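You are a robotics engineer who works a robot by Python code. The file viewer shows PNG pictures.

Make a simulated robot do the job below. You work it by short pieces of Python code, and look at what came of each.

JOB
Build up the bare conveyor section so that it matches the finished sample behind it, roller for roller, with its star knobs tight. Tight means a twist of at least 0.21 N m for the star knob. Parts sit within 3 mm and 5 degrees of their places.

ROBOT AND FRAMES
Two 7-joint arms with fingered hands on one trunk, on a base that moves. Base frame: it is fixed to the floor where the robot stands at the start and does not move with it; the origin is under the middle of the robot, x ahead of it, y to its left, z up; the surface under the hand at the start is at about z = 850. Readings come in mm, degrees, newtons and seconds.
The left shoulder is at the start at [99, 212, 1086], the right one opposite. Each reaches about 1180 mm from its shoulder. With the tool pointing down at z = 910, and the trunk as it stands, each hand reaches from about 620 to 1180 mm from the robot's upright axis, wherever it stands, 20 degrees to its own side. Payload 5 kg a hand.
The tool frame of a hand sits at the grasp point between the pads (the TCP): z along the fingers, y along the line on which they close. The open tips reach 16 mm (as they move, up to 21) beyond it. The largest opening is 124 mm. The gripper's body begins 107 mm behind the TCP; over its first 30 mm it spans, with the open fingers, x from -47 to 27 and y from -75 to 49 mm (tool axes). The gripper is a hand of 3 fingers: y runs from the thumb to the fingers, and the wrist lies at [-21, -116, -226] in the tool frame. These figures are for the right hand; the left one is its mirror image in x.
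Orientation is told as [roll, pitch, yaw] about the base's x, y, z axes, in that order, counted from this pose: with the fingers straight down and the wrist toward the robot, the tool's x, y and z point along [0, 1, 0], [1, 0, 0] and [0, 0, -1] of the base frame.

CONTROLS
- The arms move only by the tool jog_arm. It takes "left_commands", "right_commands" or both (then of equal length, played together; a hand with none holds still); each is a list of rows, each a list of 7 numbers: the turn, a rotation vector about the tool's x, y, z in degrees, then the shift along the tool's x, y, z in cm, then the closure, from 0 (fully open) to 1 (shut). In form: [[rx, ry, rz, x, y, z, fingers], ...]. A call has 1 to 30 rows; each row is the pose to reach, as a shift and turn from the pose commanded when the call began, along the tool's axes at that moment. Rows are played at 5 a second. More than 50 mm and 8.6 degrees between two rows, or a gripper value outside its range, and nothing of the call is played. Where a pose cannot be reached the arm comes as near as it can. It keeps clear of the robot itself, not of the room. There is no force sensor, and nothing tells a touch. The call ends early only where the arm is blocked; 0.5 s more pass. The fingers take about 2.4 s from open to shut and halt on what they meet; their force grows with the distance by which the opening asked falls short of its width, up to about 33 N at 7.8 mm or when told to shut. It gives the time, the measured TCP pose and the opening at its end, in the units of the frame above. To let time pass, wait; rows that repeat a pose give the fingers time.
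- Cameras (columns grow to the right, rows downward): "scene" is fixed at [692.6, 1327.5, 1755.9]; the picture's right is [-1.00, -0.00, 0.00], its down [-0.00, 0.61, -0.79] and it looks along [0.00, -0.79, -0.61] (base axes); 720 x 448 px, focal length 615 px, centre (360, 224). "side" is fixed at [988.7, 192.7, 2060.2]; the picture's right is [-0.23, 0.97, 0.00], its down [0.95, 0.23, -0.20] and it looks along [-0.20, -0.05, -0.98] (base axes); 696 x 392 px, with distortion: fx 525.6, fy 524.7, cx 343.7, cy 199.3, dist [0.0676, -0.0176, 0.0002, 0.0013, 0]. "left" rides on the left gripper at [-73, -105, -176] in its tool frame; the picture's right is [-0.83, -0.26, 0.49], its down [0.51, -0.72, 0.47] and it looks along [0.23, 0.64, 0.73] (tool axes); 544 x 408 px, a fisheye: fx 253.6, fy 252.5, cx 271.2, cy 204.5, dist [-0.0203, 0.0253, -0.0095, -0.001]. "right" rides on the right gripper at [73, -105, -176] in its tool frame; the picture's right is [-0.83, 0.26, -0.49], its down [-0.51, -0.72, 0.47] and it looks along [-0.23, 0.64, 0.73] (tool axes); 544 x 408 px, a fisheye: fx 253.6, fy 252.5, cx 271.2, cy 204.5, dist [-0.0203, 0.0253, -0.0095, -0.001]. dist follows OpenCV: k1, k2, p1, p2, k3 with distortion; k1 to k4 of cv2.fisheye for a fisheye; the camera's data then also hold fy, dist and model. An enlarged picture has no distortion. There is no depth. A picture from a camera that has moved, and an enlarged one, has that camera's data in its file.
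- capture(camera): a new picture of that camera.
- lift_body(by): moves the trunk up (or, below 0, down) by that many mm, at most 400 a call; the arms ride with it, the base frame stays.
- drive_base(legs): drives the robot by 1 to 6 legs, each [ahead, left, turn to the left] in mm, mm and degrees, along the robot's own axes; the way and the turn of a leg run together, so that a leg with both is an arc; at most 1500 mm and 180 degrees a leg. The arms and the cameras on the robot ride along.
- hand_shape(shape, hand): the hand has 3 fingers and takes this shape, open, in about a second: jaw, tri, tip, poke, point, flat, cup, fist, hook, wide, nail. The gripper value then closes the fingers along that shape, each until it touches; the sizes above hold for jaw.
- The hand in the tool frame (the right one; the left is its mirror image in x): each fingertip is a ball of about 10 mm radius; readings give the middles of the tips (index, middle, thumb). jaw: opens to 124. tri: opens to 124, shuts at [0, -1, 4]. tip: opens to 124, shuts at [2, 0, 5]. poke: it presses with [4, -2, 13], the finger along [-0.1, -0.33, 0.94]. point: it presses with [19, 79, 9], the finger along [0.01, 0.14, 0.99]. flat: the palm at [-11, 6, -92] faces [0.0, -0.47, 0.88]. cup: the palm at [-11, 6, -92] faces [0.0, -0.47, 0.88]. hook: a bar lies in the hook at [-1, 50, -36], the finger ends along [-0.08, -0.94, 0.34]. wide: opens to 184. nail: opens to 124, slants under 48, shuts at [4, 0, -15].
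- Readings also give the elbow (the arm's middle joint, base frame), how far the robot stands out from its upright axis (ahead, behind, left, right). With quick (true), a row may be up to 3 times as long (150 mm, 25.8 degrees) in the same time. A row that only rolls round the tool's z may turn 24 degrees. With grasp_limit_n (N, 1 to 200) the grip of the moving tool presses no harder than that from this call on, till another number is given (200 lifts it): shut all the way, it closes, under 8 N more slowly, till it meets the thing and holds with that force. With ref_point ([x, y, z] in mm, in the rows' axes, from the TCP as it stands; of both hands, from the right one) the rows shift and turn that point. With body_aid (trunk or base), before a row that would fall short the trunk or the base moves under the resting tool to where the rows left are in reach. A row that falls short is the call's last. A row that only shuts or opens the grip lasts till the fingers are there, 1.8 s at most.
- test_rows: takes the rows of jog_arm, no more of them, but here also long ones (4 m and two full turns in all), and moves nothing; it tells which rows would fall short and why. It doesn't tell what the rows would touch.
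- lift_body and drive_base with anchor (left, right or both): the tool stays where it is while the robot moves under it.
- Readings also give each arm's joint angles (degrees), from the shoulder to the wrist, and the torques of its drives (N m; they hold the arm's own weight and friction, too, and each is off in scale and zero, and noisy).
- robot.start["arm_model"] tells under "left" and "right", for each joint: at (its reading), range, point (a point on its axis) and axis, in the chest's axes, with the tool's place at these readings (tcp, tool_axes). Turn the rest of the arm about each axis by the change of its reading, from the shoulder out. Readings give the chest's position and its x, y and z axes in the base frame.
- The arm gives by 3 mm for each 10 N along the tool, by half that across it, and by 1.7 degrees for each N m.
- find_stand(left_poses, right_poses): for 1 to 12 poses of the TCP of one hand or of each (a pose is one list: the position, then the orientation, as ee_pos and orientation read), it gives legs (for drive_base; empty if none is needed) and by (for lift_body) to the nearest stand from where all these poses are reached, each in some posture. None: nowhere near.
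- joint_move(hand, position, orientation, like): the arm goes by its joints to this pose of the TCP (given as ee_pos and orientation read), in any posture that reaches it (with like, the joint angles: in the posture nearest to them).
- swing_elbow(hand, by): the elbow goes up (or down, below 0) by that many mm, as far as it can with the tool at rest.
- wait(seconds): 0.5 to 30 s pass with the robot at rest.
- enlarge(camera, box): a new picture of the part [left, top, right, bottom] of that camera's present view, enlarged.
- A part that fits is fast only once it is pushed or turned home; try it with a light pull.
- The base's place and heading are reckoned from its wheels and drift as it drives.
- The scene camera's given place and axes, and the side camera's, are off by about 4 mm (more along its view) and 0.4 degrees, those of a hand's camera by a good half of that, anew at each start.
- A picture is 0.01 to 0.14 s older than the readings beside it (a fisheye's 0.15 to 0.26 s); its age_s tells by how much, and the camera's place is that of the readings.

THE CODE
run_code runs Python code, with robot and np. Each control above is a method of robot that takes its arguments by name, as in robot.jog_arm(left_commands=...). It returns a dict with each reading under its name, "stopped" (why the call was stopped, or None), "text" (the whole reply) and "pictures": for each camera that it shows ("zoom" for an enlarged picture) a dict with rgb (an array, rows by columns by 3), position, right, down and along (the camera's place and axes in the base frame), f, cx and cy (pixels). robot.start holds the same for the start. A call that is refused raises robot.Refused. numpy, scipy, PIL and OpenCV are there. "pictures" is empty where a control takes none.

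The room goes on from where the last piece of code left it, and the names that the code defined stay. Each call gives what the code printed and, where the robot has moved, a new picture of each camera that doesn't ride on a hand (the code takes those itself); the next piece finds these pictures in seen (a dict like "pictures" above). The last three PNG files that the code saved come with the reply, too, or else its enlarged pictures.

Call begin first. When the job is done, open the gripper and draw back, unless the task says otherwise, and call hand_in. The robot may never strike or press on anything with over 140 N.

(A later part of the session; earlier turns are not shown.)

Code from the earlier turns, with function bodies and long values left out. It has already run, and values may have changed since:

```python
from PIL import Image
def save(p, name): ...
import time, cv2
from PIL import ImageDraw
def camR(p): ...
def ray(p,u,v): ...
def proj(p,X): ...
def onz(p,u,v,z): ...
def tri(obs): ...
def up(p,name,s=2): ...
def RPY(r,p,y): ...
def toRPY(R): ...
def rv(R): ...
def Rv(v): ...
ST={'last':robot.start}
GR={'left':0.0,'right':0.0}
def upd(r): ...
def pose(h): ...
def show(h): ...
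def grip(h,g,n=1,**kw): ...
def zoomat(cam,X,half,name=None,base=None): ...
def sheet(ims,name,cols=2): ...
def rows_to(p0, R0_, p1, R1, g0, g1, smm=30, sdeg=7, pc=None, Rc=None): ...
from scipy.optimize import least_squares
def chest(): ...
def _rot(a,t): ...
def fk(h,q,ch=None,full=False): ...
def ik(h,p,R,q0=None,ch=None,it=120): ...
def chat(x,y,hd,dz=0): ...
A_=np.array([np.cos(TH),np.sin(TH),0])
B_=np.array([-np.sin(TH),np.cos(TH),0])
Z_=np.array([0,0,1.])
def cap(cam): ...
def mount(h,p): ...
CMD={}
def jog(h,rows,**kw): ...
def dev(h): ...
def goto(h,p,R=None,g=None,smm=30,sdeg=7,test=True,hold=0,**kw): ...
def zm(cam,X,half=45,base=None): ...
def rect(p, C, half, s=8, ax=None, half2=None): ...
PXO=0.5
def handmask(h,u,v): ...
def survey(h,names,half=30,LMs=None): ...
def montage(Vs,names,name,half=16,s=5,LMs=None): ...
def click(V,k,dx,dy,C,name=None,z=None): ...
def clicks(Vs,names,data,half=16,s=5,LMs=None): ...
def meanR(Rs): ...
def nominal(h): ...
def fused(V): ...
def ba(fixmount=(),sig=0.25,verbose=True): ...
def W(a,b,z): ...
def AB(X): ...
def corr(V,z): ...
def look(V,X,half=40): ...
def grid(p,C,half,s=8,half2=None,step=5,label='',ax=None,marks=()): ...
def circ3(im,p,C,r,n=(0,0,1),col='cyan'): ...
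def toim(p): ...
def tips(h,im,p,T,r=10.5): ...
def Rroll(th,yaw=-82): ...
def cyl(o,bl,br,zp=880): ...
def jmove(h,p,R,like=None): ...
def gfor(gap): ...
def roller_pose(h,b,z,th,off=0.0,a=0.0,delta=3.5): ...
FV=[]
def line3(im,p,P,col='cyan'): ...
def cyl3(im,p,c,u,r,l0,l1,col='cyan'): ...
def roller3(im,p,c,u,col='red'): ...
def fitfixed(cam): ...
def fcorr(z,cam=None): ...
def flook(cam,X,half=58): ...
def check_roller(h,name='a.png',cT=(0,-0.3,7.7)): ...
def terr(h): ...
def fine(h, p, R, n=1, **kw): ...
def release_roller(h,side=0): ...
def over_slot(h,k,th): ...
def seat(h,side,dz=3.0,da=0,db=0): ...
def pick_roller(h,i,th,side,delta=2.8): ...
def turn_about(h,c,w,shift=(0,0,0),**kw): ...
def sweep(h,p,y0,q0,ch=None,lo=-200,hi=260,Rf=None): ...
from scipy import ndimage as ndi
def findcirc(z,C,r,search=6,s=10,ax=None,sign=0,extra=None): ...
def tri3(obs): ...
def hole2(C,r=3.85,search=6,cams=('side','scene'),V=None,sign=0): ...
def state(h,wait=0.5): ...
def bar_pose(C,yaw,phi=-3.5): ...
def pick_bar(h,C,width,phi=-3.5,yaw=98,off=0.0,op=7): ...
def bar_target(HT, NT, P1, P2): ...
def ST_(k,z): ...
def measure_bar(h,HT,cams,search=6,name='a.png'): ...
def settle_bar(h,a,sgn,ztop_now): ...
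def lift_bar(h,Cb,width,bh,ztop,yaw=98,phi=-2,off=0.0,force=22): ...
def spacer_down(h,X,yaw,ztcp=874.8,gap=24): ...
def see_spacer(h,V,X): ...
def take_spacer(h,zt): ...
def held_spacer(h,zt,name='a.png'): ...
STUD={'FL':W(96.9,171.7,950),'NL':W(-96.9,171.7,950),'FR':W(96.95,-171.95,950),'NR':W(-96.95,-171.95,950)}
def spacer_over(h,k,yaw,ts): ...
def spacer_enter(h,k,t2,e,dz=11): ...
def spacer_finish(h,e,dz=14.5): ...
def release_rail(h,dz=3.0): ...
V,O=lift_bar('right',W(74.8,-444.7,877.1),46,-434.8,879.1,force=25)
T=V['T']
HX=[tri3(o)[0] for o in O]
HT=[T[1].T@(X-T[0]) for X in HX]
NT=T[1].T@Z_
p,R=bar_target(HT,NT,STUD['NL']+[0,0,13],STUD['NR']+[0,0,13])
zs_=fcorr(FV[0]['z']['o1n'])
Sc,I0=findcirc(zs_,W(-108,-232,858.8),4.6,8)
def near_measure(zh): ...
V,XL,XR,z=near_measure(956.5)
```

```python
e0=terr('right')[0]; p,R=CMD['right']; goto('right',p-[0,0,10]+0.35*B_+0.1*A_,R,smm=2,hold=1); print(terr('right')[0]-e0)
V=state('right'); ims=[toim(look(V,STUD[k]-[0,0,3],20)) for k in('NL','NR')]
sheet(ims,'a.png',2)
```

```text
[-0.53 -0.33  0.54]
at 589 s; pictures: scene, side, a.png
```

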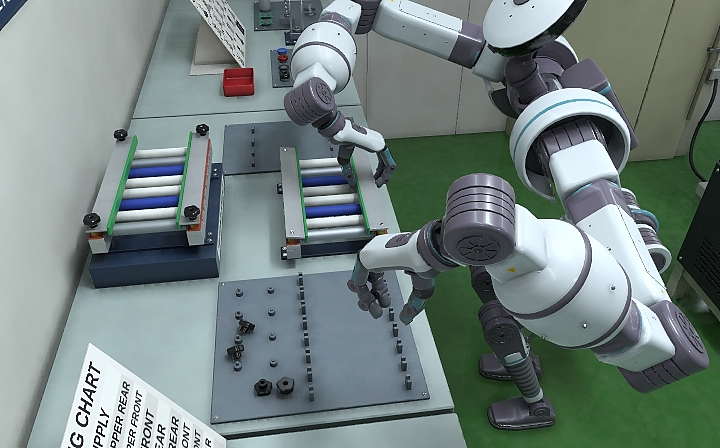

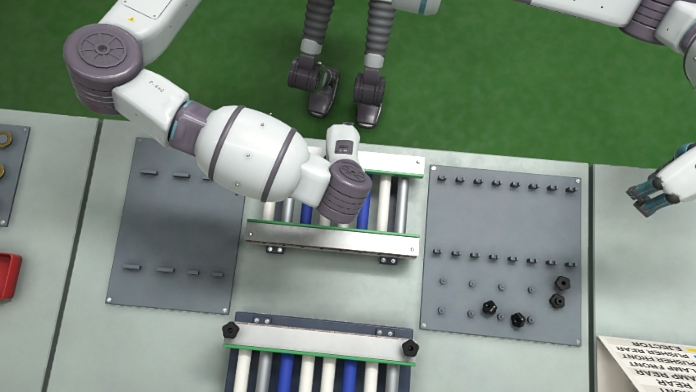

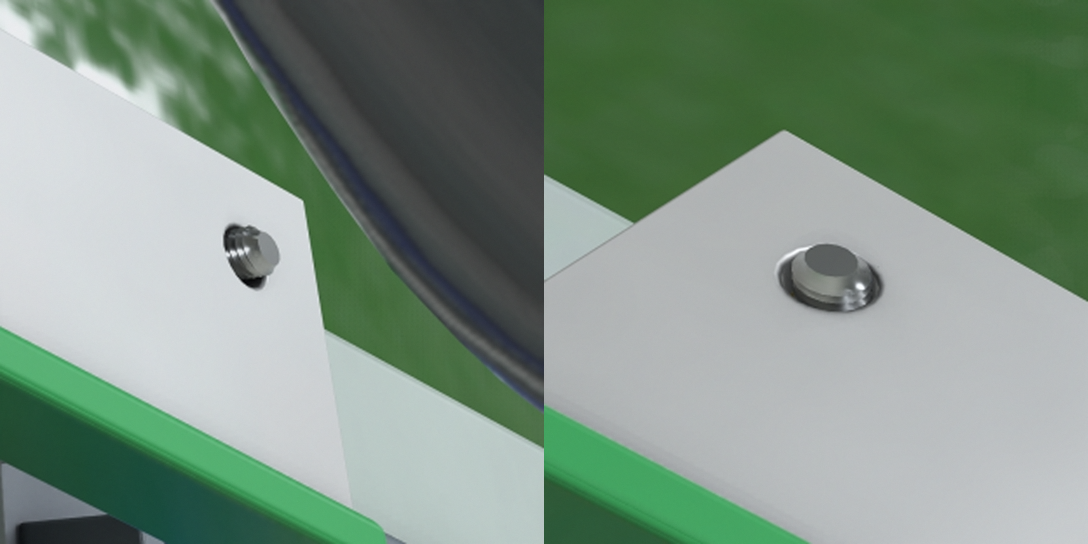

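```python
release_rail('right',3.8)
goto('right',W(-40,-200,1040),[0,0,140]); goto('right',W(20,-400,1080),[0,0,80]); show('right')
ims=[]
for k in('FL','FR','NL','NR'):
    X,e,I,o=hole2(STUD[k]-[0,0,6],search=3); print(k,AB(X),e); ims+=[toim(flook('scene',STUD[k]-[0,0,15],30)).resize((540,336))]
sheet(ims,'b.png',2)
KN={'U':W(128,512,880),'D':W(169,503,875),'S1':W(196,357,872),'S2':W(217,418,872)}
ZK={k:{c:flook(c,X,58 if c=='side' else 60) for c in('side','scene')} for k,X in KN.items()}
def crop(z,X,hmm,n=340):
    # face-on crop about X, hmm mm to each side
    d=np.array(X)-z['position']; d/=np.linalg.norm(d); e1=np.array(z['right'])-d*(d@z['right']); e1/=np.linalg.norm(e1); e2=np.cross(d,e1)
    return grid(z,X,hmm,n/2/hmm,ax=(e1,e2)),(e1,e2)
sheet([crop(ZK[k][c],KN[k],25)[0] for c in('side','scene') for k in KN],'a.png',4)
```

```text
right [837.8, -274.9, 1079.7] [0.1, 0.2, 80.1] gap 55.6 q [149.3, 62.8, -95.3, 98.5, 128.0, -76.6, -43.0] t 599.8
FL [ 96.29 171.73 944.58] [0.02 0.02]
FR [  96.21 -172.21  944.25] [0.07 0.07]
NL [-96.33 171.29 944.06] [0.05 0.05]
NR [ -96.89 -172.37  944.42] [0.04 0.04]
at 600 s; pictures: scene, side, b.png, a.png
```

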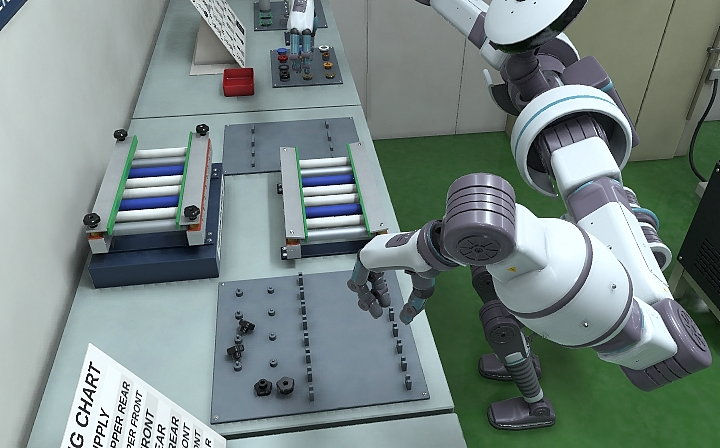

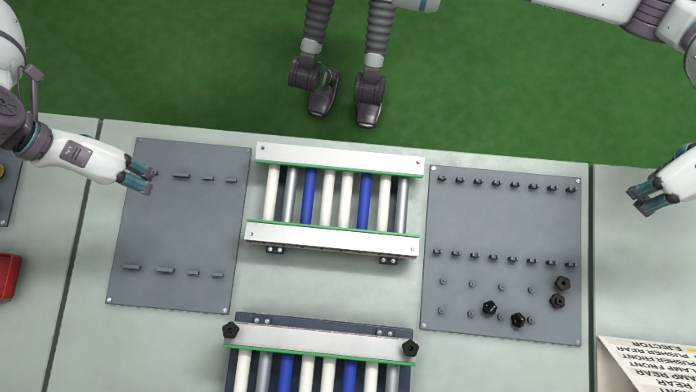

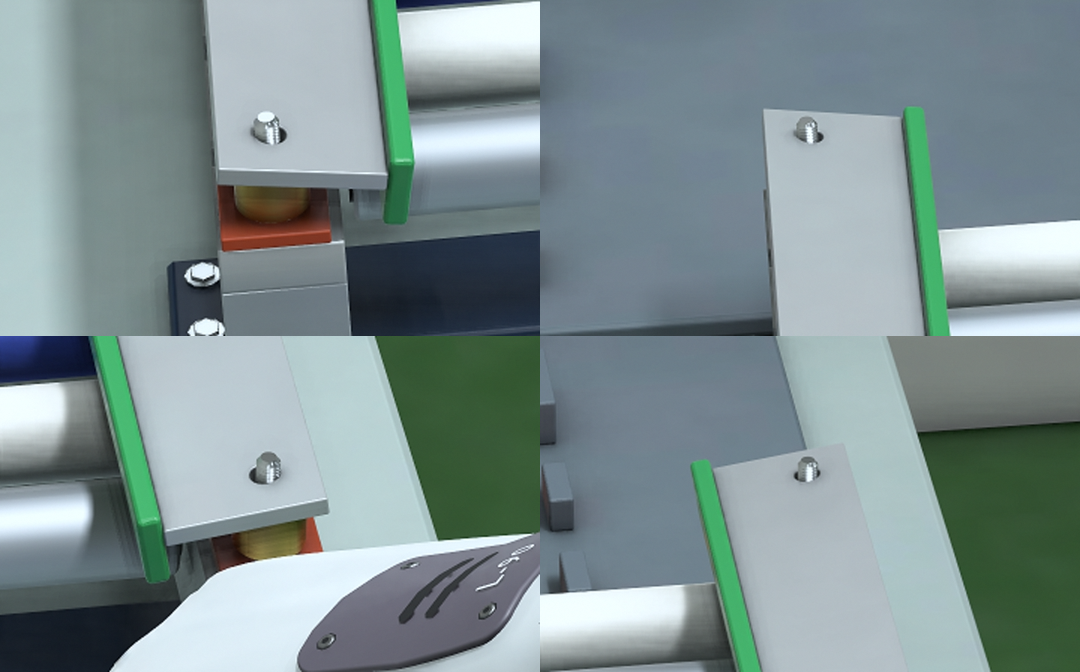

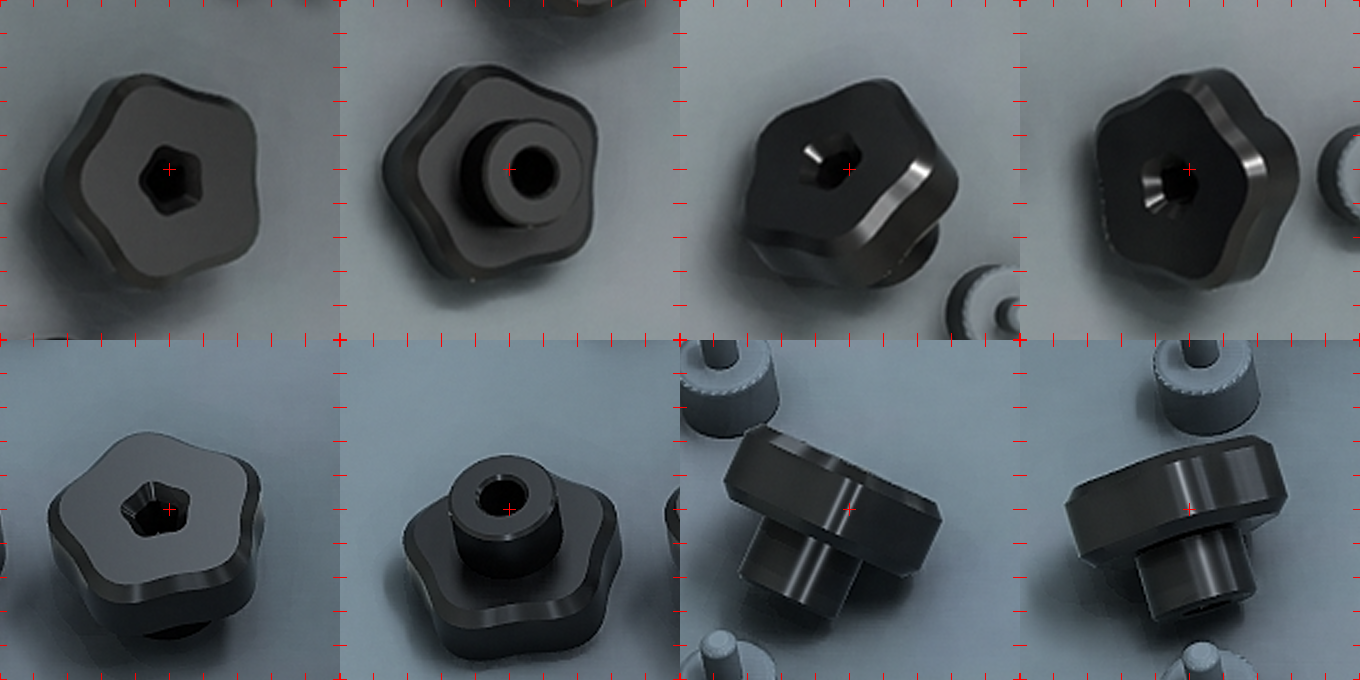

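```python
from scipy.optimize import minimize
KD=np.array([15.4,1.0,12.0,11.0,8.0,1.6])  # mean radius, lobe, head height, hub length, hub radius, chamfer
TT=np.linspace(0,2*np.pi,60,endpoint=False)
def krings(kd=None):
    r0,am,hh,hl,hr,ch=KD if kd is None else kd
    rr=r0+am*np.cos(5*TT); c,s=np.cos(TT),np.sin(TT)
    ring=lambda r,z:np.c_[r*c,r*s,np.full(60,z)]
    # knob frame: origin at the middle of the head, z from hub to head
    return [ring(rr-ch,hh/2),ring(rr,hh/2-ch),ring(rr,-hh/2+ch),ring(rr-ch,-hh/2),ring(hr+0*rr,-hh/2),ring(hr+0*rr,-hh/2-hl+0.5),ring(hr-0.5+0*rr,-hh/2-hl)]
def kmask(z,c,R,kd=None,ss=2):
    RG=[proj(z,c+g@R.T)-PXO for g in krings(kd)]; allp=np.vstack(RG); o=np.floor(allp.min(0))-3; sz=((allp.max(0)-o+4)*ss).astype(int)
    m=np.zeros((sz[1],sz[0]),np.uint8); Q=[np.round((g-o)*ss*16).astype(np.int32) for g in RG]
    for q in Q: cv2.fillPoly(m,[q],1,shift=4)
    for a,b in[(0,1),(1,2),(2,3),(4,5),(5,6)]:
        A,B=Q[a],Q[b]; A2,B2=np.roll(A,1,0),np.roll(B,1,0)
        for quad in np.stack([A,A2,B2,B],1): cv2.fillConvexPoly(m,quad,1,shift=4)
    return m,o,ss,RG
def ksil(z,c,R,kd=None):
    # model points that lie on the outline, with outward picture normals
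    m,o,ss,RG=kmask(z,c,R,kd); ct=max(cv2.findContours(m,cv2.RETR_EXTERNAL,cv2.CHAIN_APPROX_NONE)[0],key=len)[:,0].astype(float)
    ct=ndi.gaussian_filter1d(ct,4,axis=0,mode='wrap'); t=np.roll(ct,-1,0)-np.roll(ct,1,0); n=np.c_[-t[:,1],t[:,0]]; n/=np.linalg.norm(n,axis=1)[:,None]
    if (n*(ct-ct.mean(0))).sum()<0: n=-n
    i=np.linspace(0,len(ct),140,endpoint=False).astype(int); return ct[i]/ss+o,n[i]
def kpts(kd):
    G=krings(kd); P=[]
    for g in G: P+= [g,(g+np.roll(g,1,0))/2]
    for a,b in[(1,2),(4,5)]:
        for t in np.linspace(0.1,0.9,9): P.append(G[a]*t+G[b]*(1-t))
    return np.vstack(P)
from scipy.spatial import cKDTree
def kfit(Zs,c,R,fitdim=False,iters=(3.0,2.0,1.2,0.8,0.6),free=(1,1,1,1,1,1),prior=(5,15),both=False,verbose=True):
    kd=KD.copy(); c=np.array(c,float); c0,Rs=c.copy(),R.copy(); fr=np.array(free,float)
    G=[ndi.gaussian_filter(np.log(np.asarray(z['rgb']).astype(float).mean(2)+25),0.9) for z in Zs]
    for sr in iters:
        data=[]
        for z,g in zip(Zs,G):
            P,N=ksil(z,c,R,kd); sc=z['f']/((c-z['position'])@z['along']); M=kpts(kd); uv=proj(z,c+M@R.T)-PXO
            idx=cKDTree(uv).query(P)[1]; base=uv[idx]; ts=np.arange(-sr*sc,sr*sc+.01,0.25)
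            S=base[:,None]+N[:,None]*ts[None,:,None]; pr=ndi.map_coordinates(g,[S[...,1],S[...,0]],order=1,mode='nearest'); d=np.gradient(pr,axis=1)*4
            if both: d=np.abs(d)
            j=d.argmax(1); st=d.max(1); ok=(st>0.02)&(j>0)&(j<len(ts)-1)
            data.append((z,idx[ok],N[ok],(base+N*ts[j][:,None])[ok],sc,np.minimum(st[ok]/0.08,1)))
        def f(x):
            k2=kd+(x[6:] if fitdim else 0); M=kpts(k2); R2=Rv(x[3:6]*fr[3:])@R; c2=c+x[:3]*fr[:3]; e=[]
            for z,idx,N,Tg,sc,w in data:
                if len(idx)>1: e.append((((proj(z,c2+M[idx]@R2.T)-PXO)-Tg)*N).sum(1)/sc*w/0.15)
            return np.r_[np.concatenate(e),(c2-c0)/prior[0],rv(R2@Rs.T)/prior[1],x*1e-2]
        s=least_squares(f,np.zeros(12 if fitdim else 6),loss='cauchy',f_scale=max(1,sr),diff_step=None,x_scale=1.0); x=s.x
        c=c+x[:3]*fr[:3]; R=Rv(x[3:6]*fr[3:])@R
        if fitdim: kd=kd+x[6:]
    if verbose: print('fit',AB(c),'axis',np.array([R[:,2]@A_,R[:,2]@B_,R[2,2]]).round(3),'tilt',round(np.degrees(np.arccos(np.clip(R[2,2],-1,1))),1),'lobe',round(lobe(R),1),'inl',(np.abs(s.fun)<2).sum(),'/',140*len(Zs),kd if fitdim else '')
    return (c,R,kd) if fitdim else (c,R)
def lobe(R): return np.degrees(np.arctan2(R[1,0],R[0,0]))%72
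def kdraw(z,c,R,hmm=26,n=340,kd=None):
    d=c-z['position']; d=d/np.linalg.norm(d); e1=np.array(z['right'])-d*(d@z['right']); e1/=np.linalg.norm(e1); e2=np.cross(d,e1); D=np.linalg.norm(c-z['position'])
    a=rect(z,c,hmm,n/2/hmm,(e1,e2)).astype(float); im=Image.fromarray((255*(a/255)**0.6).astype(np.uint8))
    vp={'position':z['position'],'right':e1,'down':e2,'along':d,'f':D*n/2/hmm,'cx':n/2,'cy':n/2}
    P,N=ksil(vp,c,R,kd); dr=ImageDraw.Draw(im)
    for x,y in P: dr.point((x,y),fill='red'); dr.point((x+1,y),fill='red')
    g=krings(kd)[0 if R[:,2]@d<0 else 6]
    for x,y in proj(vp,c+g@R.T)-PXO: dr.point((x,y),fill='yellow')
    circ3(im,vp,g.mean(0)@R.T+c,3.5,R[:,2],'cyan')
    return im
def Rk(tilt,tdir,lob,flip=False):
    # tilt toward bench angle tdir; lobe at base angle lob
    d=np.cos(np.radians(tdir))*A_+np.sin(np.radians(tdir))*B_
    return Rv(np.cross(Z_,d)*tilt)@Rv([0,0,lob])@(Rv([180,0,0]) if flip else np.eye(3))
def kbest(Zs,c,tilt,tdir,flip=False,**kw):
    best=None
    for lob in (0,18,36,54):
        c1,R1=kfit(Zs,c,Rk(tilt,tdir,lob,flip),verbose=False,**kw); sc=0
        for z in Zs:
            g=ndi.gaussian_filter(np.log(np.asarray(z['rgb']).astype(float).mean(2)+25),0.9); P,N=ksil(z,c1,R1)
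            f=lambda Q:ndi.map_coordinates(g,[Q[:,1],Q[:,0]],order=1,mode='nearest'); sc+=np.sqrt(np.maximum(0,f(P+N)-f(P-N))).sum()
        if best is None or sc>best[0]: best=(sc,c1,R1)
    return kfit(Zs,best[1],best[2],iters=(0.8,0.6),**kw)
t0=time.time(); KP={}
for k,c,ti,td,fl in[('U',W(128.5,511,875),0,0,False),('D',W(169,501.5,864),0,0,True),('S1',W(196,357,872),33,-135,False),('S2',W(217,418,872),33,-70,False)]:
    KP[k]=kbest(list(ZK[k].values()),c,ti,td,fl)
    c,R,kd=kfit(list(ZK[k].values()),*KP[k],fitdim=True,iters=(1.2,0.8,0.6))
print(time.time()-t0)
sheet([kdraw(ZK[k][c],*KP[k]) for c in('side','scene') for k in KN],'a.png',4)
```

```text
fit [129.89 511.97 874.59] axis [-0.05 -0.05  1.  ] tilt 4.1 lobe 69.1 inl 204 / 280 
fit [129.8  512.11 874.72] axis [-0.02 -0.01  1.  ] tilt 1.4 lobe 69.3 inl 240 / 280 [15.36  1.12  8.09 11.23  8.41  0.03]
fit [169.54 504.71 864.49] axis [ 0.01  0.07 -1.  ] tilt 175.6 lobe 63.8 inl 211 / 280 
fit [169.51 504.66 864.65] axis [-0.   -0.01 -1.  ] tilt 179.6 lobe 63.2 inl 281 / 280 [15.33  1.12  7.86 12.08  8.04 -0.  ]
fit [198.64 356.18 873.72] axis [-0.51 -0.65  0.57] tilt 55.5 lobe 7.6 inl 157 / 280 
fit [198.61 356.24 873.72] axis [-0.51 -0.65  0.57] tilt 55.4 lobe 7.9 inl 215 / 280 [15.31  0.95 12.08 10.01  7.52  1.61]
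fit [218.81 417.27 874.34] axis [ 0.19 -0.7   0.69] tilt 46.6 lobe 35.8 inl 184 / 280 
fit [218.92 417.33 874.21] axis [ 0.17 -0.68  0.71] tilt 44.4 lobe 36.5 inl 220 / 280 [15.36  0.97 11.24 11.1   7.59  1.5 ]
20.964989185333252
at 600 s; pictures: a.png
```

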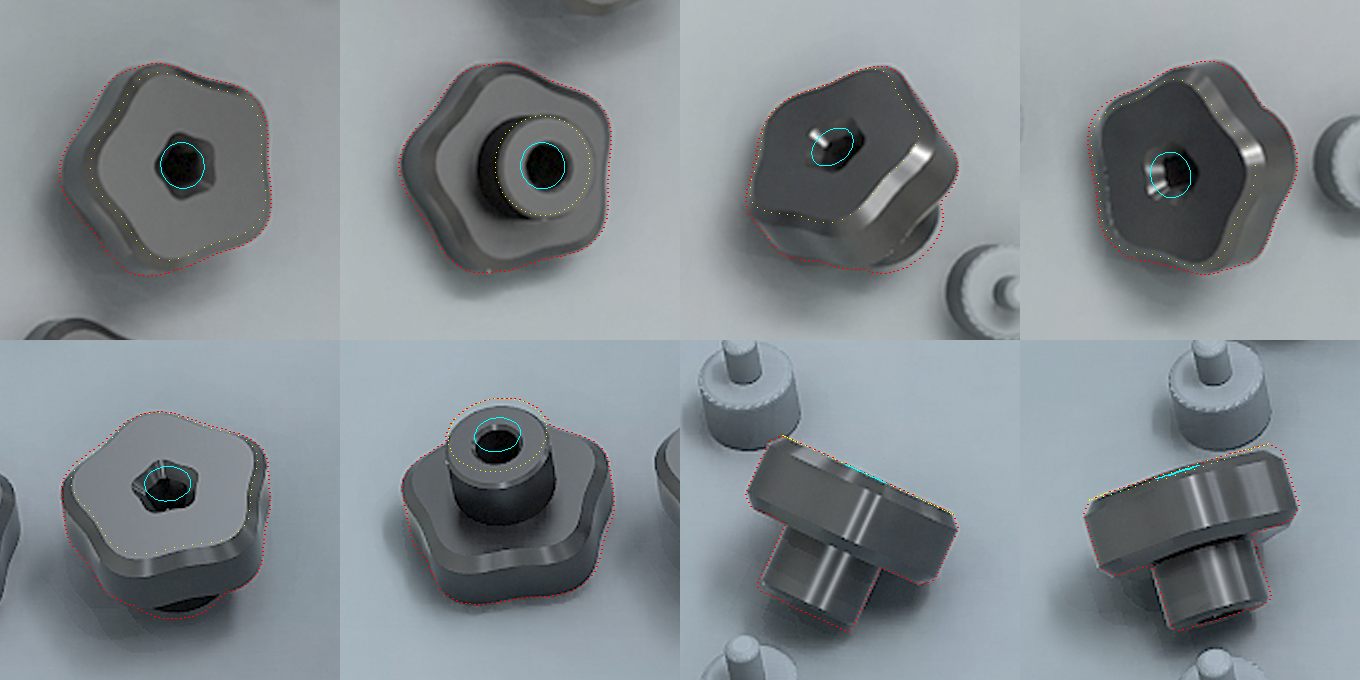

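```python
KD=np.array([15.35,1.05,11.3,10.0,7.7,1.7])
for P,O in [(W(160,480,990),[0,0,-20]),(W(215,500,990),[0,0,-80]),(W(200,330,990),[0,0,-20])]:
    goto('left',P,O); V=state('left')
    for k in KN:
        u,v=proj(V['pc'],KP[k][0])
        if not handmask('left',u,v) and not handmask('left',u-15,v) and 30<v<378: ZK[k]['h%d'%len(ZK[k])]=look(V,KP[k][0],28)
print({k:list(v) for k,v in ZK.items()})
def recenter(z,c,R):
    # shift a hand picture's camera so that it agrees with the pose known so far
    c1,R1=kfit([z],c,R,free=(1,1,0,0,0,0),verbose=False); z=dict(z); z['position']=z['position']+(c-c1); return z
ims=[]
for k in KN:
    Zs=list(ZK[k].values()); KP[k]=kfit(Zs[:2],*KP[k]); KP[k]=kfit(Zs,*KP[k]); kfit(Zs,*KP[k],fitdim=True,iters=(1.2,0.8,0.6))
    im=[kdraw(z,*KP[k],n=280) for z in Zs]; ims+=im+[Image.new('RGB',(280,280))]*(5-len(im))
sheet(ims,'a.png',5)
```

```text
{'U': ['side', 'scene', 'h2', 'h3'], 'D': ['side', 'scene', 'h2'], 'S1': ['side', 'scene', 'h2'], 'S2': ['side', 'scene', 'h2', 'h3']}
fit [129.81 512.12 874.72] axis [-0.02 -0.01  1.  ] tilt 1.4 lobe 69.4 inl 210 / 280 
fit [129.76 512.36 874.9 ] axis [-0.05 -0.01  1.  ] tilt 2.7 lobe 69.2 inl 408 / 560 
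fit [129.74 512.34 875.02] axis [-0.04  0.    1.  ] tilt 2.3 lobe 69.2 inl 431 / 560 [15.34  1.12  7.79 10.79  8.99  0.05]
fit [169.51 504.66 864.63] axis [ 0.01  0.01 -1.  ] tilt 179.2 lobe 63.4 inl 252 / 280 
fit [169.33 504.74 864.4 ] axis [-0.03  0.04 -1.  ] tilt 177.0 lobe 63.4 inl 307 / 420 
fit [169.34 504.75 864.43] axis [-0.02  0.02 -1.  ] tilt 178.4 lobe 63.2 inl 338 / 420 [15.38  1.12  7.58 12.17  8.09  0.02]
fit [198.59 356.41 874.09] axis [-0.5  -0.64  0.59] tilt 53.9 lobe 10.4 inl 201 / 280 
fit [198.68 356.37 873.65] axis [-0.49 -0.66  0.57] tilt 55.4 lobe 8.7 inl 252 / 420 
fit [198.55 356.49 873.85] axis [-0.51 -0.65  0.57] tilt 55.5 lobe 8.2 inl 313 / 420 [15.06  1.22 12.14 10.1   7.52  2.14]
fit [218.94 417.35 874.16] axis [ 0.17 -0.67  0.72] tilt 44.0 lobe 36.6 inl 201 / 280 
fit [218.52 418.28 874.04] axis [ 0.19 -0.81  0.56] tilt 56.1 lobe 32.1 inl 415 / 560 
fit [218.54 418.25 873.95] axis [ 0.19 -0.81  0.56] tilt 56.0 lobe 31.9 inl 420 / 560 [15.17  1.07 11.41 10.23  7.66  1.56]
at 609 s; pictures: scene, side, a.png
```

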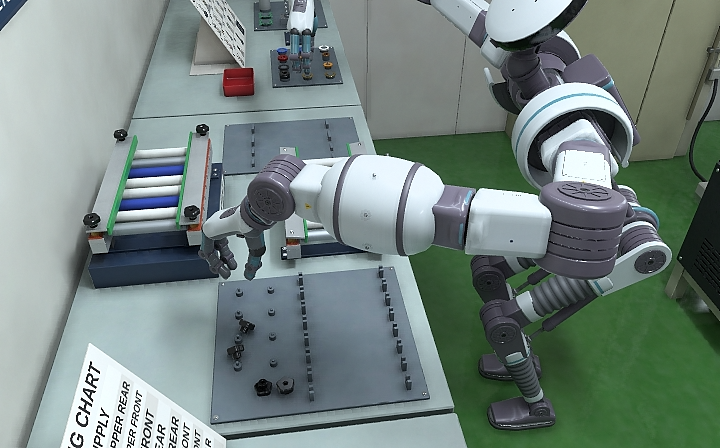

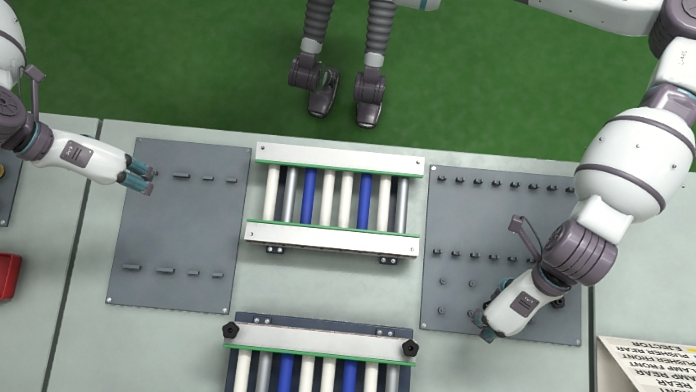

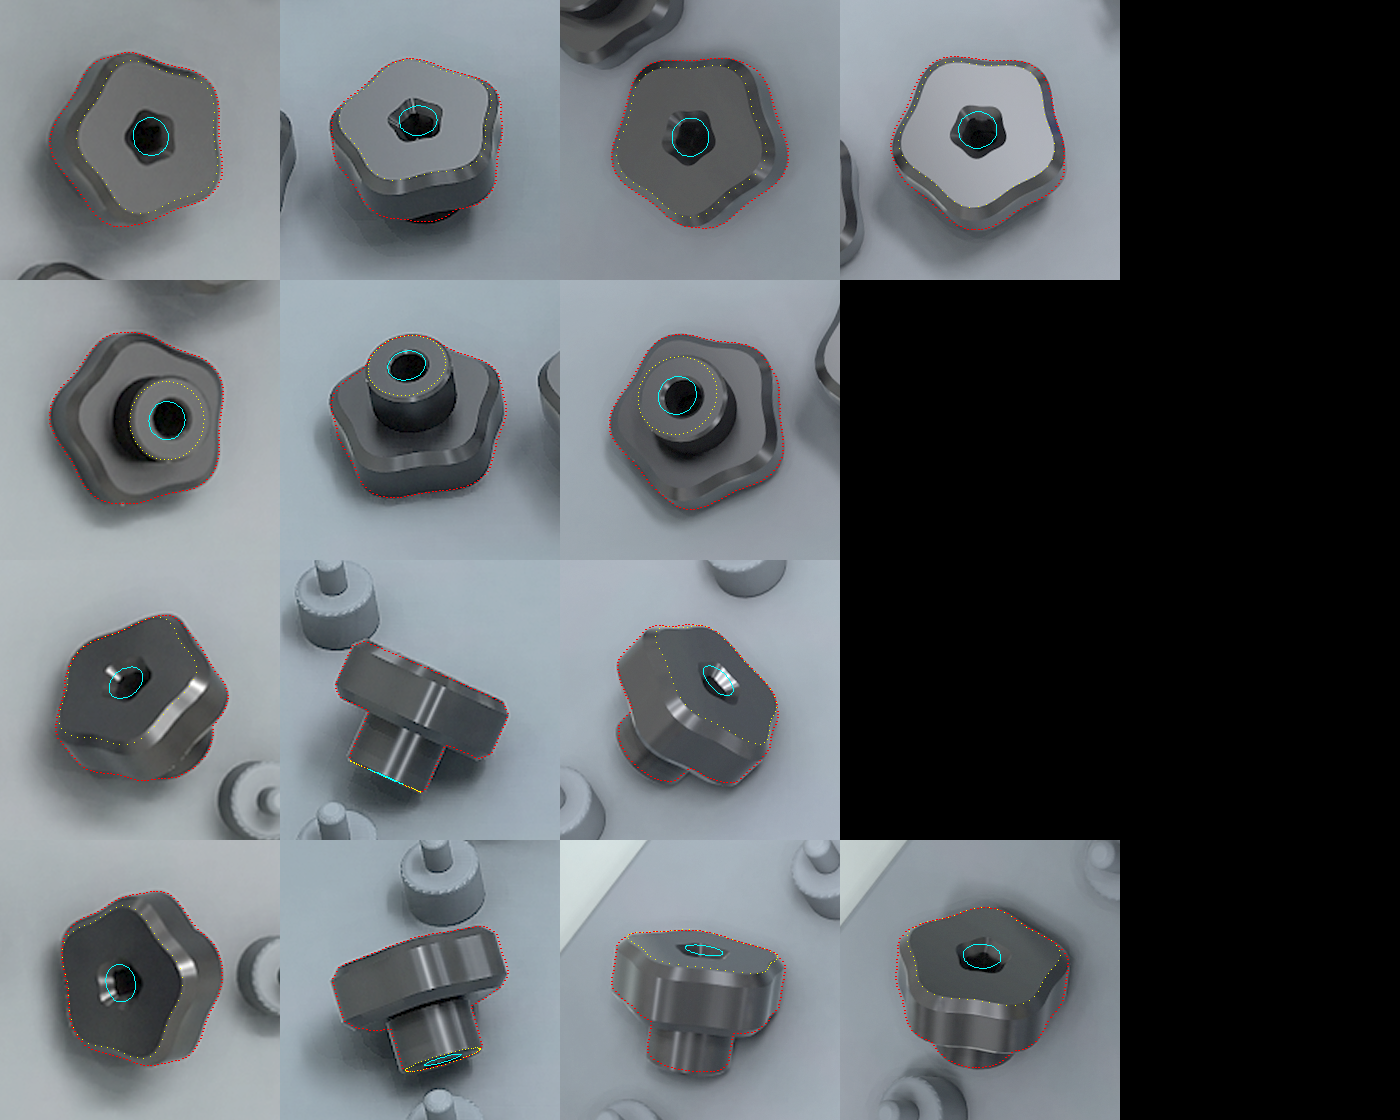

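```python
KD=np.array([15.25,1.1,11.5,10.0,7.7,1.8])
KP['U']=kfit([ZK['U']['side'],ZK['U']['scene']],KP['U'][0],Rk(0,0,69.3),free=(1,1,1,0,0,1))
KP['D']=kfit([ZK['D']['side'],ZK['D']['scene']],KP['D'][0],Rk(0,0,63.3,True),free=(1,1,1,0,0,1))
KT=np.array([0,2.0,5.5])
def knob_down(h,c,yaw,gap=37,zsafe=990):
    R=RPY(0,0,yaw); p=c-R@KT
    goto(h,[p[0],p[1],zsafe],R,g=gfor(gap))
    e,w=fine(h,p+[0,0,28],R); R=CMD[h][1]
    goto(h,p-e,R,smm=5,hold=1); V=state(h); print('down: off',V['T'][0]-p,ST['last'][h+'_finger_gap'],ST['last'][h+'_fingertips']); return V
def see_knob(h,V,c,R,name='a.png',cams=(),free=(1,1,0,0,0,1)):
    z=look(V,c,40); c1,R1=kfit([z],c,R,free=free,iters=(2,1.2,0.8)); T=V['T']; print('in tool',T[1].T@(c1-T[0]),'lobe vs y',(np.degrees(np.arctan2(*(T[1].T@R1[:,0])[[0,1]]))+36)%72-36)
    sheet([kdraw(z,c1,R1,32,500)]+[kdraw(flook(cm,c1),c1,R1,32,500) for cm in cams],name,3); return c1,R1
goto('left',W(150,480,1000),[0,0,-60])
V=knob_down('left',KP['U'][0],-74.7); c1,R1=see_knob('left',V,*KP['U'])
```

```text
fit [129.76 512.15 874.82] axis [0. 0. 1.] tilt 0.0 lobe 69.4 inl 215 / 280 
fit [169.48 504.65 864.65] axis [ 0. -0. -1.] tilt 180.0 lobe 63.2 inl 250 / 280 
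down: off [ 0.45  0.07 -0.08] 36.7 [[-11.9, 27.9, 5.8], [11.7, 27.9, 4.8], [-0.7, -28.8, 3.3]]
fit [129.29 513.61 874.82] axis [0. 0. 1.] tilt 0.0 lobe 69.4 inl 91 / 140 
in tool [-0.72  0.44  5.42] lobe vs y 0.14003100474189978
at 616 s; pictures: scene, side, a.png
```

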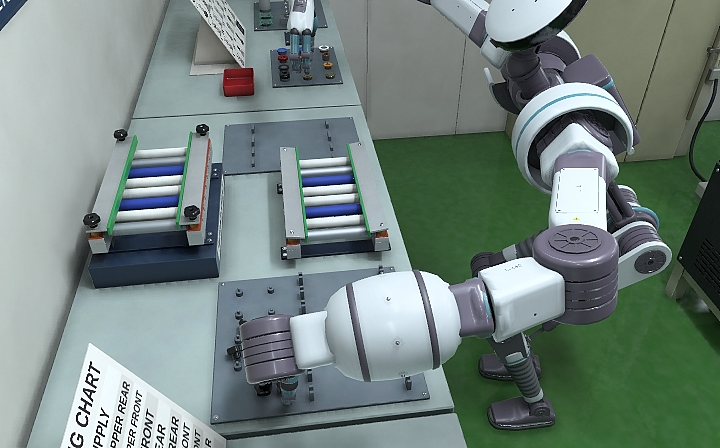

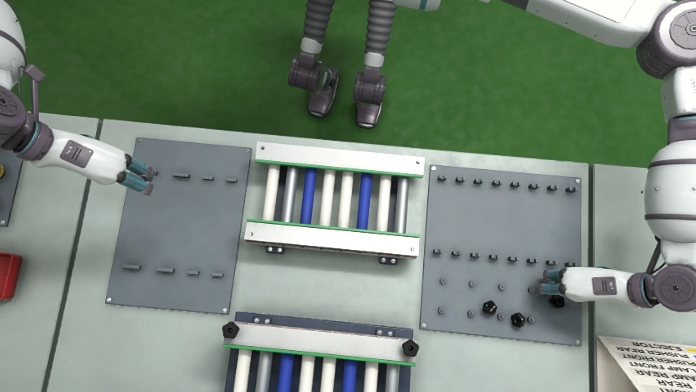

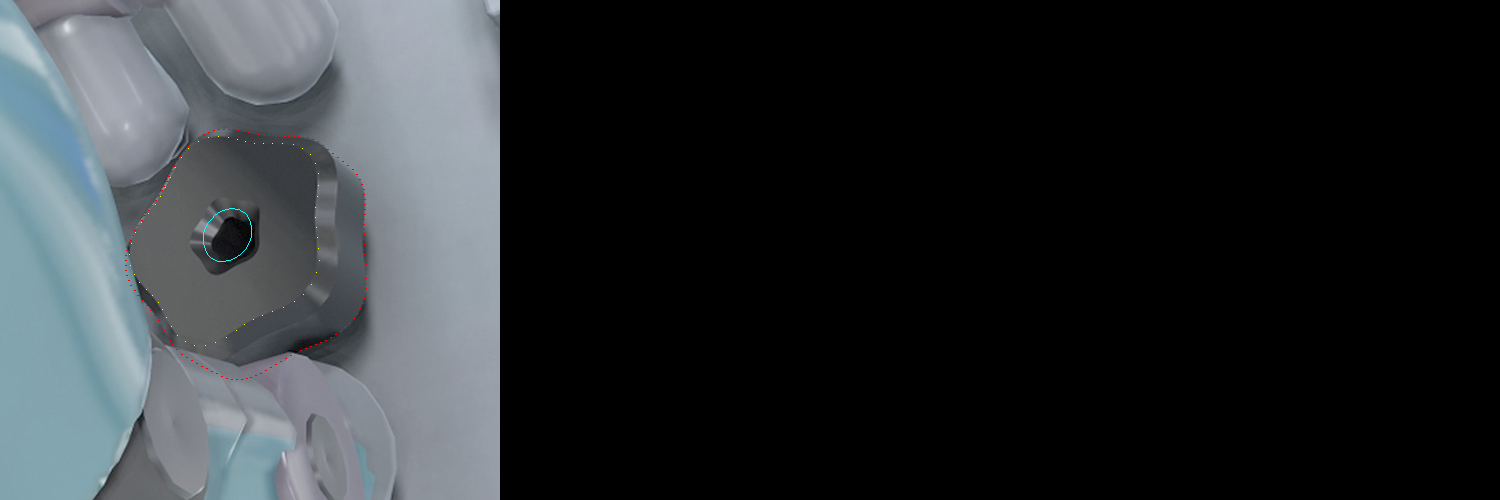

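```python
p,R=CMD['left']; goto('left',p+R@[-0.4,-0.8,0],R,test=False)
r=grip('left',1.0,2,grasp_limit_n=12); print(r['left_finger_gap'],r['left_fingertips'])
p,R=CMD['left']; goto('left',p+[0,0,32],R,smm=8); goto('left',[p[0],p[1],1010],R)
RKT=RPY(0,0,-74.7).T@KP['U'][1]   # knob axes in the tool
R=RPY(0,0,0); goto('left',W(100,330,1010),R); goto('left',STUD['FL']+[0,0,15.75+12]-R@KT,R,smm=15); show('left')
V=state('left'); T=V['T']; print(ST['last']['left_fingertips'])
c=T[0]+T[1]@KT; Rk_=T[1]@RKT
Zs=[look(V,c,40),flook('scene',c)]
c1,R1=kfit(Zs,c,Rk_,iters=(2,1.2,0.8),prior=(2,3)); print('in tool',T[1].T@(c1-T[0]),T[1].T@R1[:,2])
sheet([kdraw(z,c1,R1,36,600) for z in Zs],'a.png')
```

```text
24.2 [[-12.4, 20.0, 5.2], [11.5, 21.2, 5.5], [-0.2, -22.6, 3.1]]
left [833.8, 302.4, 983.7] [0.1, -0.1, -0.1] gap 24.8 q [-6.9, 114.3, 48.2, 123.6, 74.8, -61.1, 60.0] t 625.6
[[-13.3, 19.7, 6.0], [11.6, 22.0, 5.2], [-0.2, -22.6, 3.1]]
fit [ 97.43 171.42 976.94] axis [0.01 0.02 1.  ] tilt 1.0 lobe 0.5 inl 142 / 280 
in tool [0.5  1.37 6.27] [ 0.02  0.01 -1.  ]
at 626 s; pictures: scene, side, a.png
```

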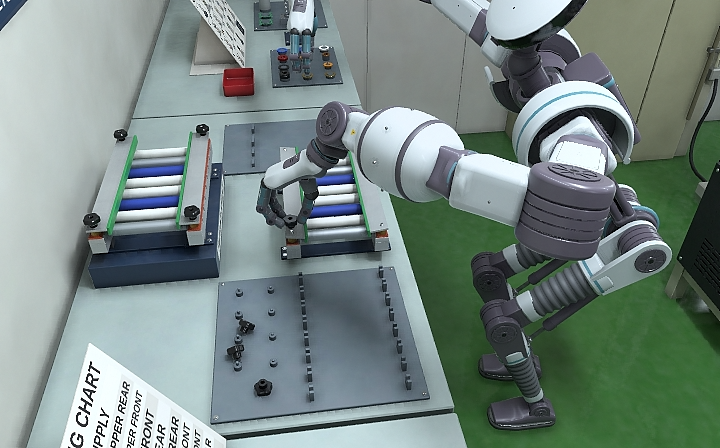

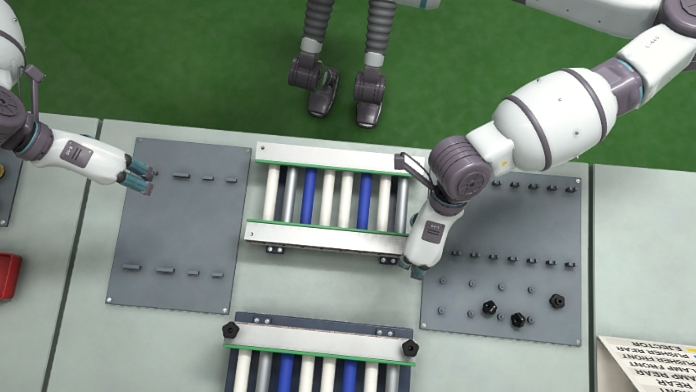

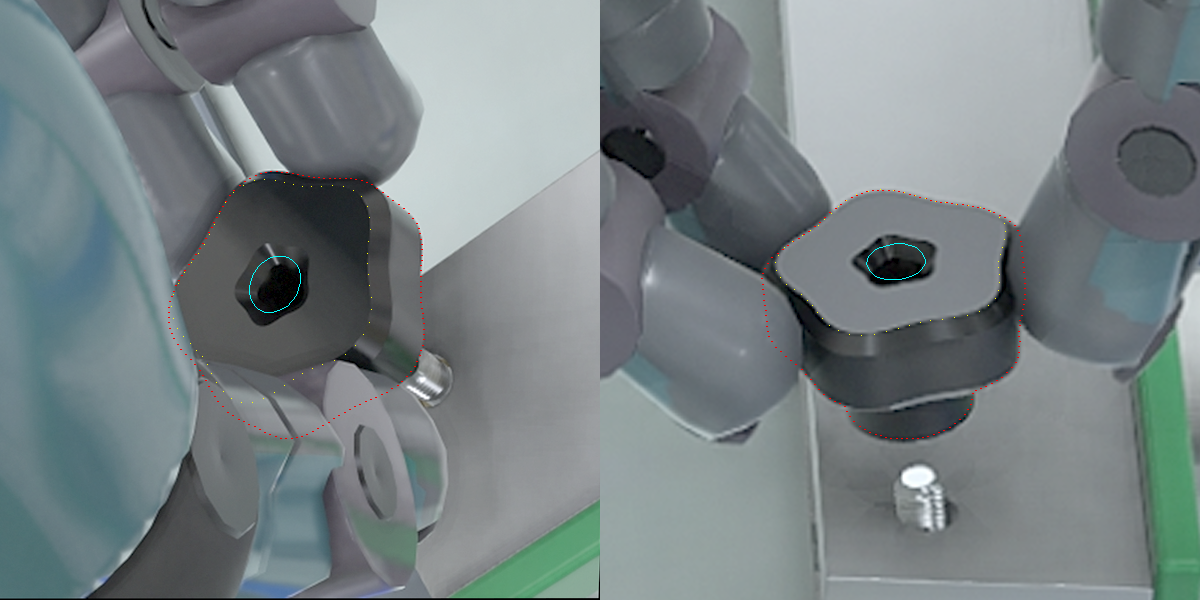

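```python
kt=np.array([0.4,1.3,6.2]); HUB=15.75
def knob_pose(k,zb,yaw,kt,e=np.zeros(3)):
    R=RPY(0,0,yaw); X=STUD[k].copy(); X[2]=zb+HUB; return X-R@kt-e,R
def scene_knob(k,c,R,name=None):
    # height and a-offset of a knob on the stud's axis from the scene camera
    z=flook('scene',c); c1,R1=kfit([z],c,R,iters=(2.5,1.2,0.8),free=(1,0,1,0,0,1),verbose=False)
    return AB(c1)-AB(STUD[k])-[0,0,HUB],kdraw(z,c1,R1,30,400),R1
p,R=knob_pose('FL',953,0,kt); goto('left',p,R,smm=4,hold=1)
es=[]
for i in range(2):
    V=state('left'); es.append(V['T'][0]-CMD['left'][0]); e=np.mean(es,0); goto('left',p-e,R,hold=1,test=False)
print(es); ims=[]
for zb in [953,950,948.5,947,945.5]:
    p,R=knob_pose('FL',zb,0,kt,e); goto('left',p,R,smm=1.5,hold=1,test=False); V=state('left'); T=V['T']; c=T[0]+T[1]@kt
    X=STUD['FL'].copy(); X[2]=c[2]; d,I,_=scene_knob('FL',X,T[1]@RKT); ims.append(I)
    print(zb,'dev',T[0]-CMD['left'][0]-e,'scene',d,ST['last']['left_joint torques'])
    if d[2]+950-zb>1.6: break
sheet(ims,'a.png',3)
```

```text
[array([ 0.77, -0.95,  0.08]), array([0.35, 0.14, 0.65])]
953 dev [-0.42  1.05  0.53] scene [-0.28  0.04  2.72] [22.07, 19.75, 15.26, -5.21, -1.03, 0.41, 0.01]
950 dev [-0.16  0.36  0.49] scene [-0.42  0.06  0.32] [22.75, 20.58, 14.17, -4.71, -1.08, 0.33, -0.1]
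948.5 dev [0.16 0.01 0.21] scene [-0.14  0.02 -0.82] [22.88, 19.83, 14.43, -4.3, -0.96, 0.14, -0.1]
947 dev [-0.04  0.33 -0.28] scene [ 0.13 -0.02 -2.24] [21.49, 19.07, 13.78, -4.69, -0.86, -0.02, -0.02]
945.5 dev [0.12 0.19 1.23] scene [ 0.06 -0.01 -2.24] [20.11, 19.33, 12.5, -4.14, -0.95, -0.57, -0.18]
at 635 s; pictures: scene, side, a.png
```

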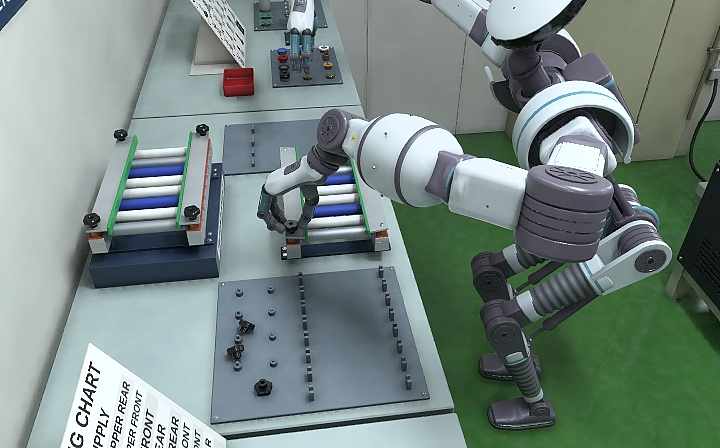

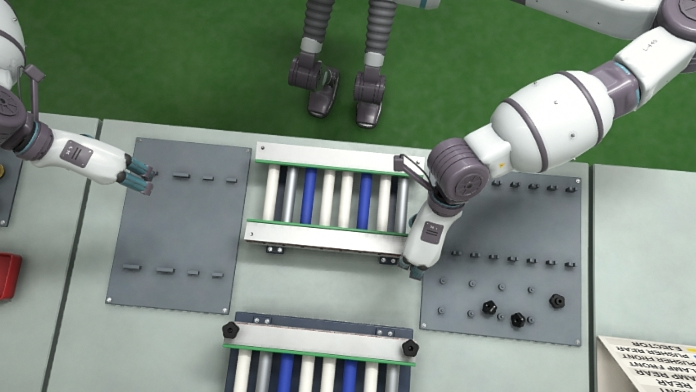

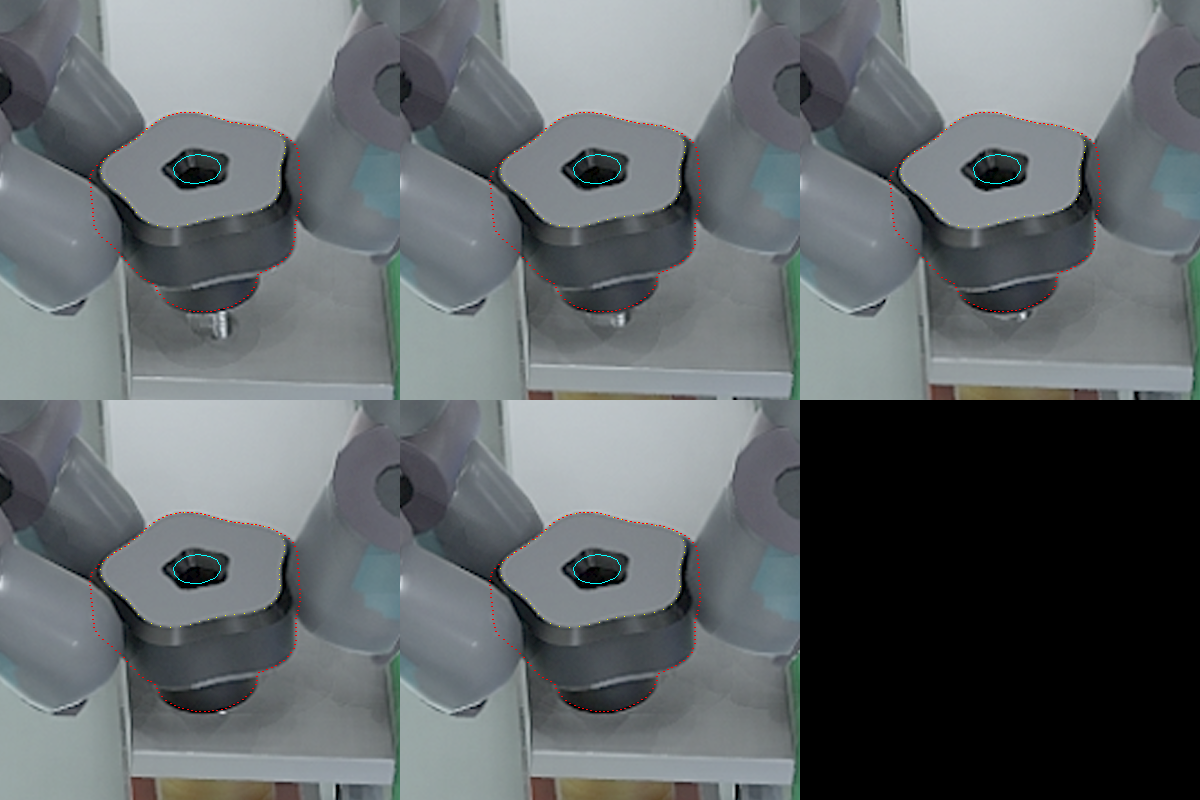

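```python
def twist(h,k,kt,y0,y1,z0,z1,e,g=None,step=8,hold=1,**kw):
    # turn about the stud's axis from yaw y0 to y1 while the hub's foot goes from z0 to z1
    g=GR[h] if g is None else g; n=int(np.ceil(abs(y1-y0)/step)); P=[knob_pose(k,z0+(z1-z0)*i/n,y0+(y1-y0)*i/n,kt,e) for i in range(1,n+1)]
    while P:
        ch,P=P[:20],P[20:]; pc,Rc=CMD[h]
        rows=[list(rv(Rc.T@R))+list(Rc.T@(p-pc)/10)+[g] for p,R in ch]
        t=robot.test_rows(**{h+'_commands':[[float(x) for x in w] for w in rows]})
        if not t['text'].startswith('every row is in reach'): print('TEST:',t['text']); raise RuntimeError('would fall short')
        r=jog(h,rows+([rows[-1]]*hold if not P else []),**kw)
    return r
def kstate(h,k,kt,e,Rkt,show_=True):
    V=state(h); T=V['T']; c=T[0]+T[1]@kt; X=STUD[k].copy(); X[2]=c[2]
    z=look(V,c,40); c1,R1=kfit([z],c,T[1]@Rkt,iters=(2,1.2,0.8),free=(1,1,0,0,0,1),verbose=False)
    d,I,R2=scene_knob(k,X,R1)
    print('yaw',round(toRPY(T[1])[2],1),'dev',T[0]-CMD[h][0]-e,rv(T[1]@CMD[h][1].T),'in tool',T[1].T@(c1-T[0]),'lobe vs y',round((np.degrees(np.arctan2(*(T[1].T@R1[:,0])[[0,1]]))+36)%72-36,1),'scene',d,'gap',ST['last'][h+'_finger_gap'],ST['last'][h+'_joint torques'])
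    return [kdraw(z,c1,R1,30,400),I]
ims=[]
twist('left','FL',kt,0,-60,945.5,945.35,e); ims+=kstate('left','FL',kt,e,RKT)
twist('left','FL',kt,-60,-120,945.35,945.2,e); ims+=kstate('left','FL',kt,e,RKT)
twist('left','FL',kt,-120,-170,945.2,945.05,e); ims+=kstate('left','FL',kt,e,RKT); show('left')
sheet(ims[0::2]+ims[1::2],'a.png',3)
```

```text
yaw -59.7 dev [-0.21 -0.41  1.5 ] [ 0.03 -0.06  0.25] in tool [0.73 1.83 6.2 ] lobe vs y 1.8 scene [ 0.03 -0.   -2.28] gap 23.3 [22.93, 18.27, 14.87, -3.42, 0.13, -0.13, -0.02]
yaw -119.9 dev [-0.    0.03  1.37] [-0.16 -0.03  0.06] in tool [0.83 1.91 6.2 ] lobe vs y 1.4 scene [ 0.36 -0.05 -2.95] gap 23.3 [30.51, 12.81, 14.8, -3.73, 0.77, -0.48, -0.11]
yaw -170.1 dev [-0.15  0.59  1.18] [ 0.08  0.12 -0.14] in tool [0.86 1.93 6.2 ] lobe vs y 0.9 scene [ 0.01 -0.   -2.75] gap 23.2 [33.93, 10.74, 13.4, -3.45, 0.33, -0.55, -0.15]
left [835.0, 304.1, 967.4] [-0.1, -0.1, -170.1] gap 23.2 q [-33.8, 133.9, 68.3, 85.9, 132.5, -110.4, -130.0] t 641.8
at 642 s; pictures: scene, side, a.png
```

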